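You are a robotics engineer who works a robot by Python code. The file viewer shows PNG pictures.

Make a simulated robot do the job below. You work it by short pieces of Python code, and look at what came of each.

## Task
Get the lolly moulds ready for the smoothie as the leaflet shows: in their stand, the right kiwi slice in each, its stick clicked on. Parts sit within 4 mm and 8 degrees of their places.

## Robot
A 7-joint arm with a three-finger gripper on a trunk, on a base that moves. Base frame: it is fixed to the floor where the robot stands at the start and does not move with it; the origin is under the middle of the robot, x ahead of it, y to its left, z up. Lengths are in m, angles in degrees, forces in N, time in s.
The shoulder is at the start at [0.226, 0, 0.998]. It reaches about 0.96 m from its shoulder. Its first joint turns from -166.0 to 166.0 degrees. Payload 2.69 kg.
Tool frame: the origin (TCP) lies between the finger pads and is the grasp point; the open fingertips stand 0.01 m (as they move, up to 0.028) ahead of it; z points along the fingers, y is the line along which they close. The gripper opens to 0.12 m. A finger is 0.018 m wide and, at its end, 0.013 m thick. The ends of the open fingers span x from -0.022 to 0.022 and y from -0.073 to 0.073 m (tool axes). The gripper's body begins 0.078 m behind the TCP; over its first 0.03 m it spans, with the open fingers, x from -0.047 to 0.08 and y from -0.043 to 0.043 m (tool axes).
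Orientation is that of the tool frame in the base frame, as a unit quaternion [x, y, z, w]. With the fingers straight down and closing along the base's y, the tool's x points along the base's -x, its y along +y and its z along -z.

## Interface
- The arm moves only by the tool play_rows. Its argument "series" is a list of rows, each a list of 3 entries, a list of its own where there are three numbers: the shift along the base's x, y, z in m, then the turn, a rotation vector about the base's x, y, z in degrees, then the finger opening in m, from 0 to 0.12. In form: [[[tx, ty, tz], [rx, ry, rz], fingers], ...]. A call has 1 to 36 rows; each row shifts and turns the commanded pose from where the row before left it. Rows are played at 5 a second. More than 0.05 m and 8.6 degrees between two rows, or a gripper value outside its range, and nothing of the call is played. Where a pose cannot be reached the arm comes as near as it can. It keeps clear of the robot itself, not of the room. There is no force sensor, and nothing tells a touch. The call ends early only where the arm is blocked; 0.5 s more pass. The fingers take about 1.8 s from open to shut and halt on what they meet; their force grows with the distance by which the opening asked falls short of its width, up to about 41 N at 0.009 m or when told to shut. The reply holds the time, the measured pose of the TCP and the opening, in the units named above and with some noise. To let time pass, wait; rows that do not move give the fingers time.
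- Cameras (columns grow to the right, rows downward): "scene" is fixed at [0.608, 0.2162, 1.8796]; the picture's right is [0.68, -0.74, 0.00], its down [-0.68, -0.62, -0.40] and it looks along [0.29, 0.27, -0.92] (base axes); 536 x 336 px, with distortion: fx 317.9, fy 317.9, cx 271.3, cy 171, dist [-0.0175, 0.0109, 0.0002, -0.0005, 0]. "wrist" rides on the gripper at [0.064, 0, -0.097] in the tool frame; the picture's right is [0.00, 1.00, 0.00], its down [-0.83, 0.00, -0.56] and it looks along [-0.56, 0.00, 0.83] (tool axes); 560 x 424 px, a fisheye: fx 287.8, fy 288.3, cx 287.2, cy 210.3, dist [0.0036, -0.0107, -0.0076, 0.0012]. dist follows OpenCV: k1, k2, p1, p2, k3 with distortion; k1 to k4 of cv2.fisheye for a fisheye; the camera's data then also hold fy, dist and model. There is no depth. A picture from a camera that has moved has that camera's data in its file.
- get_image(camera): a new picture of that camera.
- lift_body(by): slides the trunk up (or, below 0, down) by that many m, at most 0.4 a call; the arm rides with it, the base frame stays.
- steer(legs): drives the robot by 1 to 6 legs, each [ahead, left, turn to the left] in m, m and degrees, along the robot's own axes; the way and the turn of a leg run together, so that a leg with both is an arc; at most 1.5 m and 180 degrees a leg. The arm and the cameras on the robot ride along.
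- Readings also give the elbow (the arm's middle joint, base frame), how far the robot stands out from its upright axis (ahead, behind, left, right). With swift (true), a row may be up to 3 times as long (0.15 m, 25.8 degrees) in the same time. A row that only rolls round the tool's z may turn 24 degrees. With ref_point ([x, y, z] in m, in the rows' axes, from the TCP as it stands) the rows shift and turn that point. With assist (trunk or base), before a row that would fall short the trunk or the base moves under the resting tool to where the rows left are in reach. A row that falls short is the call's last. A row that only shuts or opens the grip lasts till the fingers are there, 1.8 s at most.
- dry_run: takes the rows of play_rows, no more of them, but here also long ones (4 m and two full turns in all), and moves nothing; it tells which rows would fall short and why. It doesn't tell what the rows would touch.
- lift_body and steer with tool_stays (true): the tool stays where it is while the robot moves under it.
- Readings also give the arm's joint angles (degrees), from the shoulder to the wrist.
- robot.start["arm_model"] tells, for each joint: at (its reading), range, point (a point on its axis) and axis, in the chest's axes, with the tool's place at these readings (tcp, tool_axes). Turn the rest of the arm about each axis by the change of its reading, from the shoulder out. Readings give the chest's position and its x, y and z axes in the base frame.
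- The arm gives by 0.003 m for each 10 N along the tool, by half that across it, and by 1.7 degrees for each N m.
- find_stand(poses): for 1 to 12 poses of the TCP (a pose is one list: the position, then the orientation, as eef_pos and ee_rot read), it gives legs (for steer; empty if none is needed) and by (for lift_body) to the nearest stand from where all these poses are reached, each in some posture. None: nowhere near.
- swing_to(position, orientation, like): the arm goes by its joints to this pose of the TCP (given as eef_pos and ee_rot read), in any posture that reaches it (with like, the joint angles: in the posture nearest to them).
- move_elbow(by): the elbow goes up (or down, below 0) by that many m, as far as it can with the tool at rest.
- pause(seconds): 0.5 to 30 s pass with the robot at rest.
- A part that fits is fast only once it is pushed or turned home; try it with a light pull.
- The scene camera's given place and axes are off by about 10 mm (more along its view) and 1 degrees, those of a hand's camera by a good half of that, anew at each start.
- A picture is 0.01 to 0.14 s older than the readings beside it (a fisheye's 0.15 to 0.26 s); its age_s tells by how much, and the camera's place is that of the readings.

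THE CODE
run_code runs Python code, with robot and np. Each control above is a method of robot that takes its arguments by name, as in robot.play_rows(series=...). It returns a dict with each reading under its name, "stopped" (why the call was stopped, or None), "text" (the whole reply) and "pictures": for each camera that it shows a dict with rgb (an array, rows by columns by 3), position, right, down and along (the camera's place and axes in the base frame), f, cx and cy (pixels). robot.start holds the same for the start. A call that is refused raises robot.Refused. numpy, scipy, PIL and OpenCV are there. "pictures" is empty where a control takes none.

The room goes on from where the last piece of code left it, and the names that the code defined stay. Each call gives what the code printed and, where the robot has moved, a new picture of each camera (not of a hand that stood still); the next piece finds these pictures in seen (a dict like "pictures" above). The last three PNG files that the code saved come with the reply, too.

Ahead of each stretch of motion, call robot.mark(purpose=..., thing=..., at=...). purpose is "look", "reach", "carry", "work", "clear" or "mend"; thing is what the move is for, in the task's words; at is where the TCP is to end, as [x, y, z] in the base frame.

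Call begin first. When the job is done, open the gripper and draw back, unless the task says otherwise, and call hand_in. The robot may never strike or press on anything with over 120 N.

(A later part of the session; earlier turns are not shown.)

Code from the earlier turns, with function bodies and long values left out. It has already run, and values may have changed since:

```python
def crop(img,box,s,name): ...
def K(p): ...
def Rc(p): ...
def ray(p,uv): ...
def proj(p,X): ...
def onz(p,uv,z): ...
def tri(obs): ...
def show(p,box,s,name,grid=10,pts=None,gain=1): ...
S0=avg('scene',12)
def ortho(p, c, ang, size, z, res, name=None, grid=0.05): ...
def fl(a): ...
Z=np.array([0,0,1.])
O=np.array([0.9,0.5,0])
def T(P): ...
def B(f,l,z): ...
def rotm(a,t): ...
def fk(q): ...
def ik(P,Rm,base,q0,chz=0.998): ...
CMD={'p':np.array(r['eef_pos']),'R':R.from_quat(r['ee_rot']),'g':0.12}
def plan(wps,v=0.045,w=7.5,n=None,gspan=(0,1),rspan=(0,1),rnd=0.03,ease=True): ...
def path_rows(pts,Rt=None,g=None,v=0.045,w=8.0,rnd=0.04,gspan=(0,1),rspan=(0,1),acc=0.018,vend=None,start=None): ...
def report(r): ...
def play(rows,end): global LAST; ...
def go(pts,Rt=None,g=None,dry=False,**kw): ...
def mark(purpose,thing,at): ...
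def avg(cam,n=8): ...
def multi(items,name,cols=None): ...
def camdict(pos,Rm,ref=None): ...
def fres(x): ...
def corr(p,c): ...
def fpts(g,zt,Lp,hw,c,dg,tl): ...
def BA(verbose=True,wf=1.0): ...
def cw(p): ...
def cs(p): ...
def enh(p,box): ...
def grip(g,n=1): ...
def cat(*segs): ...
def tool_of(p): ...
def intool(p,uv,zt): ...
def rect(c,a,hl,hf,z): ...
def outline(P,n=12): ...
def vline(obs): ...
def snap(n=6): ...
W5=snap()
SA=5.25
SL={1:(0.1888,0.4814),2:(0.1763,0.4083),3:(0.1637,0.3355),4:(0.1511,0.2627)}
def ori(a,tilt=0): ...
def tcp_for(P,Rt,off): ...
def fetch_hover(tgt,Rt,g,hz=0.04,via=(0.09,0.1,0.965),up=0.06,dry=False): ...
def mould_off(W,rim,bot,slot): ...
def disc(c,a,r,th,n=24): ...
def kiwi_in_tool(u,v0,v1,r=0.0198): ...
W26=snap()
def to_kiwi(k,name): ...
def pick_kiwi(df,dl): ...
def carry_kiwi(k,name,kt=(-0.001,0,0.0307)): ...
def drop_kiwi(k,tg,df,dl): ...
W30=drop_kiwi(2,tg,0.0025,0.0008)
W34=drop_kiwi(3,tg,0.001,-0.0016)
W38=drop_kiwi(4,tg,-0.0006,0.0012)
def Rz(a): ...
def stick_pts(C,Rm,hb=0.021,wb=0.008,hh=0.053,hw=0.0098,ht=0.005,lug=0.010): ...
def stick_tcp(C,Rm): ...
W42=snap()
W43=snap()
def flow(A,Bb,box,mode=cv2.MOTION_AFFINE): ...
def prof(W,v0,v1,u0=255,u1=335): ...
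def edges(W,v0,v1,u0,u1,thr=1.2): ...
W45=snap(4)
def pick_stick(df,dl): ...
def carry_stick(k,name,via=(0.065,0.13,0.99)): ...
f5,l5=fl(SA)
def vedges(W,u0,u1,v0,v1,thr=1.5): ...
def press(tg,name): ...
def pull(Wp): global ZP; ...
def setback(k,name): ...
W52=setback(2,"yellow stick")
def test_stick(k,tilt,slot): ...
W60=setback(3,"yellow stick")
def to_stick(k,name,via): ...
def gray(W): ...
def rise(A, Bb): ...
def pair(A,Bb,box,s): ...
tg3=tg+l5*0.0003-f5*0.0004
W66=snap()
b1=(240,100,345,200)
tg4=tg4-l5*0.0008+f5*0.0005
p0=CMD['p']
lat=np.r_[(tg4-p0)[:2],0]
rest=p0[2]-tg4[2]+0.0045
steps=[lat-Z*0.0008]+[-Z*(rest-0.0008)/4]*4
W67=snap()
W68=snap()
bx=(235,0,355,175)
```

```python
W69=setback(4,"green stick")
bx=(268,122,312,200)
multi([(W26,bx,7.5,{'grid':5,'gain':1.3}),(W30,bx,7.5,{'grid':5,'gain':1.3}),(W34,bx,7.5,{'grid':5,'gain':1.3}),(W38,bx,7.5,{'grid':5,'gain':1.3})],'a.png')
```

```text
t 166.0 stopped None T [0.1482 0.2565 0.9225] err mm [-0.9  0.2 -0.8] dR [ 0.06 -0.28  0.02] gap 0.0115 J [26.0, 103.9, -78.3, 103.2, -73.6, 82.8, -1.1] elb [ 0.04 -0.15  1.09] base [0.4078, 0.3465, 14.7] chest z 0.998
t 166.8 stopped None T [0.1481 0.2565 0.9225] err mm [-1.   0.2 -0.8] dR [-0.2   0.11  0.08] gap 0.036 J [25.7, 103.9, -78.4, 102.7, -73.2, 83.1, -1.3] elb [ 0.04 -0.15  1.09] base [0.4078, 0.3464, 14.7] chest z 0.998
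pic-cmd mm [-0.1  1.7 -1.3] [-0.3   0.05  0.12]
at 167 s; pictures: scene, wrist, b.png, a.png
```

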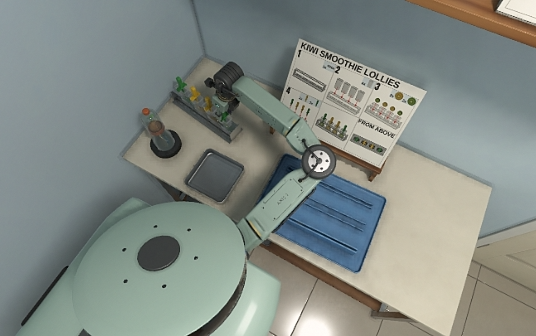

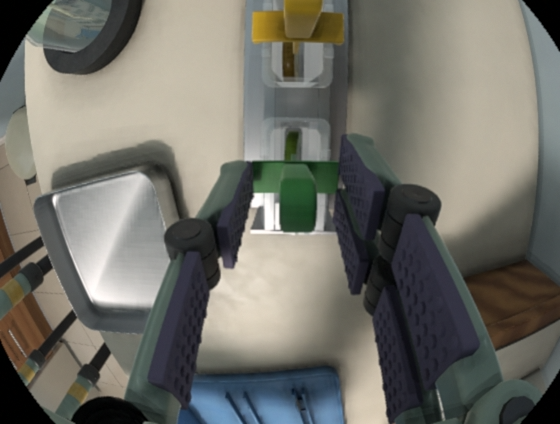

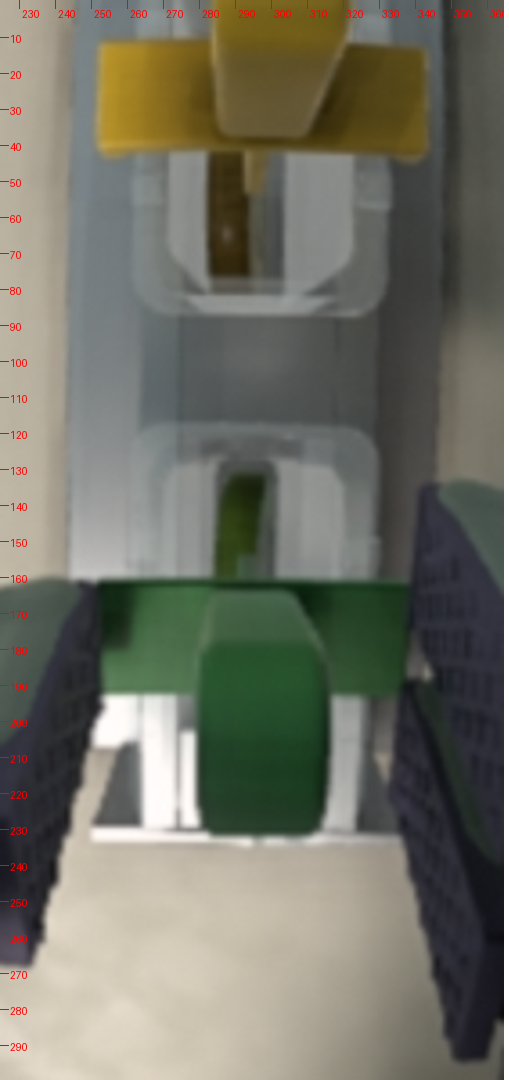

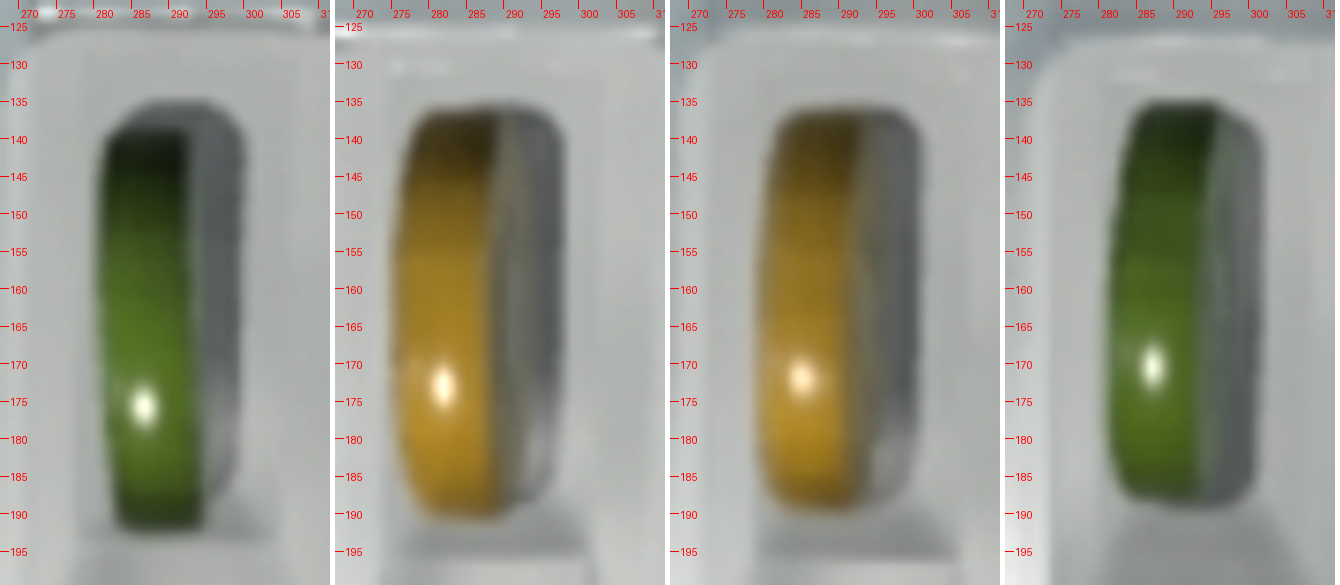

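```python
p0=T(CMD['p'])
end=B(0.04,0.12,1.02)
mark("clear","green stick",end)
go([B(p0[0]-0.001,p0[1]-0.008,1.0),end],None,0.09,gspan=(0.3,1),rnd=[0.022])
S9=avg('scene',12)
cam=cs(S9)
pp=np.concatenate([[B(*SL[k],0.882+0.05),B(*SL[k],0.882)] for k in SL])
bx=(160,65,250,150)
multi([(S9,bx,7,{'grid':10,'gain':1.3,'pts':proj(cam,pp)}),(S9,bx,7,{'grid':10,'gain':1.3})],'a.png')
d=np.clip(np.abs(S9['rgb'].astype(float)-S0['rgb'])*4,0,255)
show(d,(110,30,440,280),3.5,'b.png',grid=0)
```

```text
t 168.6 stopped None T [0.0399 0.1201 1.0222] err mm [-0.1  0.1  2.2] dR [ 0.14 -0.24  0.36] gap 0.0898 J [50.2, 106.1, -55.6, 121.5, -57.2, 93.3, 0.6] elb [-0.05 -0.27  1.12] base [0.4078, 0.3465, 14.7] chest z 0.998
at 169 s; pictures: scene, wrist, a.png, b.png
```

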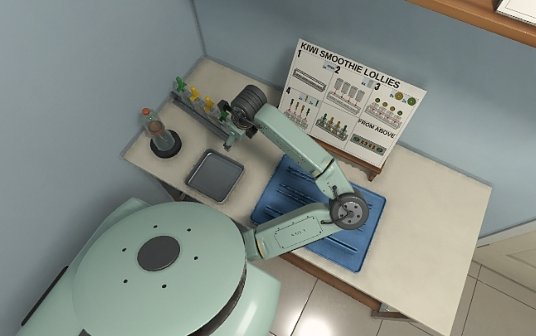

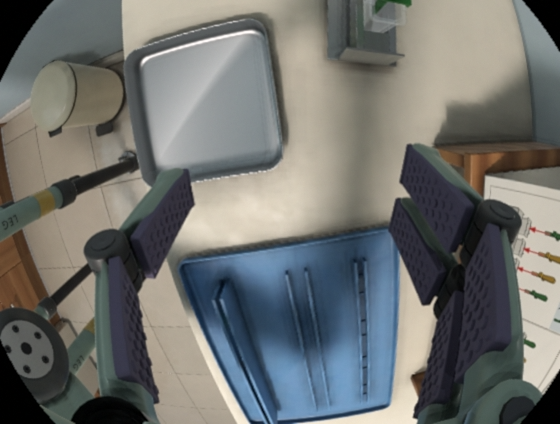

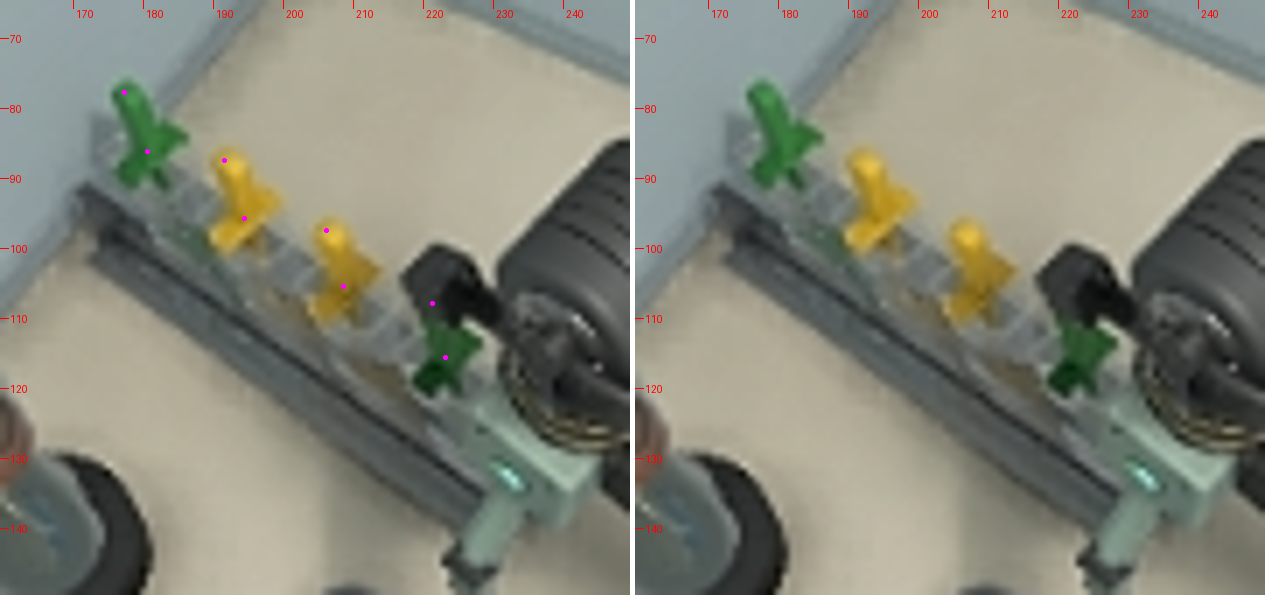

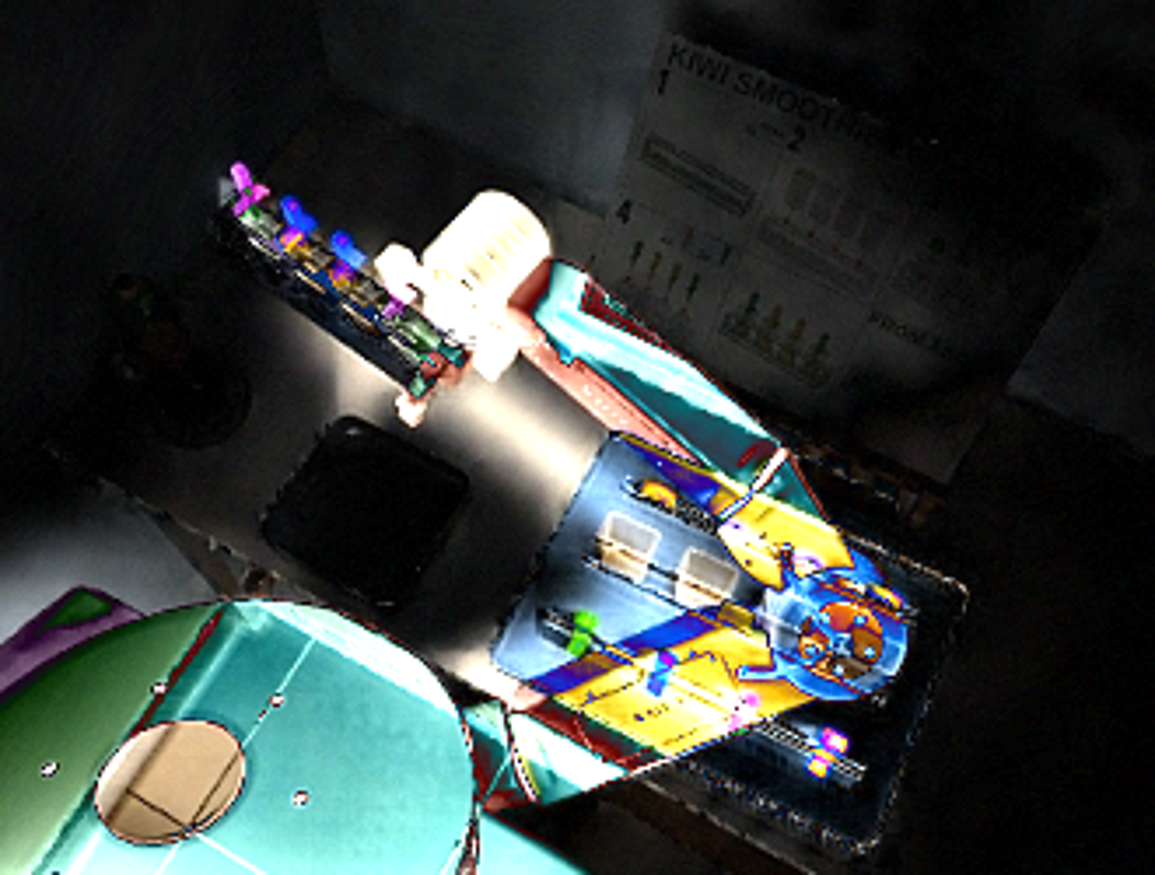

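```python
W70=snap()
cam=cw(W70)
pp=np.concatenate([outline(rect(SL[4],SA,0.0294,0.017,0.878),4),rect(SL[4],SA,0.008,0.0215,0.882)])
multi([(W70,(315,0,425,80),9,{'grid':10,'pts':proj(cam,pp)})],'a.png')
for k,W,rim,slot in ((1,W45,(296,120.2),(296,121.5)),(2,W52,(295,131.3),(294,131.0)),(3,W60,(293,125.7),(293.5,126.5)),(4,W69,(294,117.0),(294,121))):
    c=cw(W); a=T(onz(c,rim,0.878))[0]-0.0294*T(O+l5); print(k,'rim centre minus slot centre, mm',((a[:2]-np.array(SL[k]))*1000).round(1))
```

```text
pic-cmd mm [0.8 0.1 2.3] [ 0.19 -0.25  0.48]
1 rim centre minus slot centre, mm [-0.3 -1.9]
2 rim centre minus slot centre, mm [-0.2 -1.3]
3 rim centre minus slot centre, mm [-1.3 -1.1]
4 rim centre minus slot centre, mm [-2.  -0.3]
at 169 s; pictures: a.png
```

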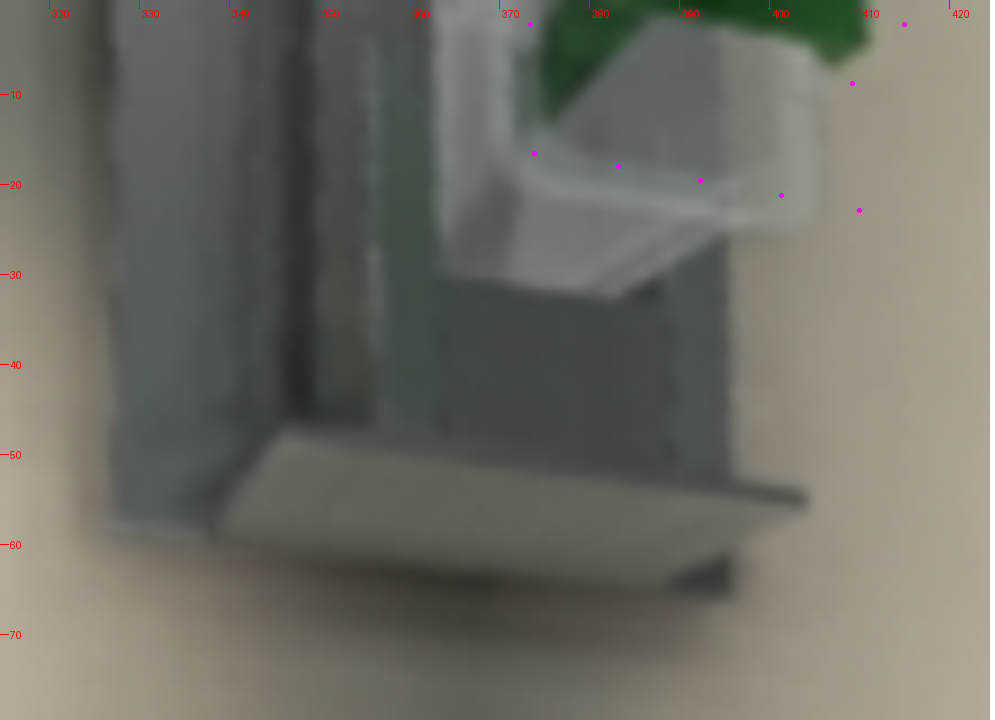

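```python
e=T(onz(cam,[(346,47.5),(404,55)],0.840)); e5=T(onz(cw(W5),[(261.3,299),(314,299.5)],0.840))
r4=T(onz(cam,[(370.3,20.3),(405.7,25.3)],0.8765))
print('end plate now',e.mean(0).round(4),np.linalg.norm(e[0]-e[1]).round(4),'first',e5.mean(0).round(4),np.linalg.norm(e5[0]-e5[1]).round(4))
c=r4.mean(0)+0.0294*T(O+l5); off=e.mean(0)-e5.mean(0)
print('rim 4 minus slot, relative to the stand, mm',((c[:2]-off[:2]-np.array(SL[4]))*1000).round(1),'rim width',np.linalg.norm(r4[0]-r4[1]).round(4))
```

```text
end plate now [0.1379 0.2122 0.84  ] 0.0603 first [0.1433 0.2176 0.84  ] 0.0587
rim 4 minus slot, relative to the stand, mm [1.5 2.8] rim width 0.0332
at 169 s; pictures: none, as the robot has not moved
```

Request:
hand_in()

```text
Handed in.
```

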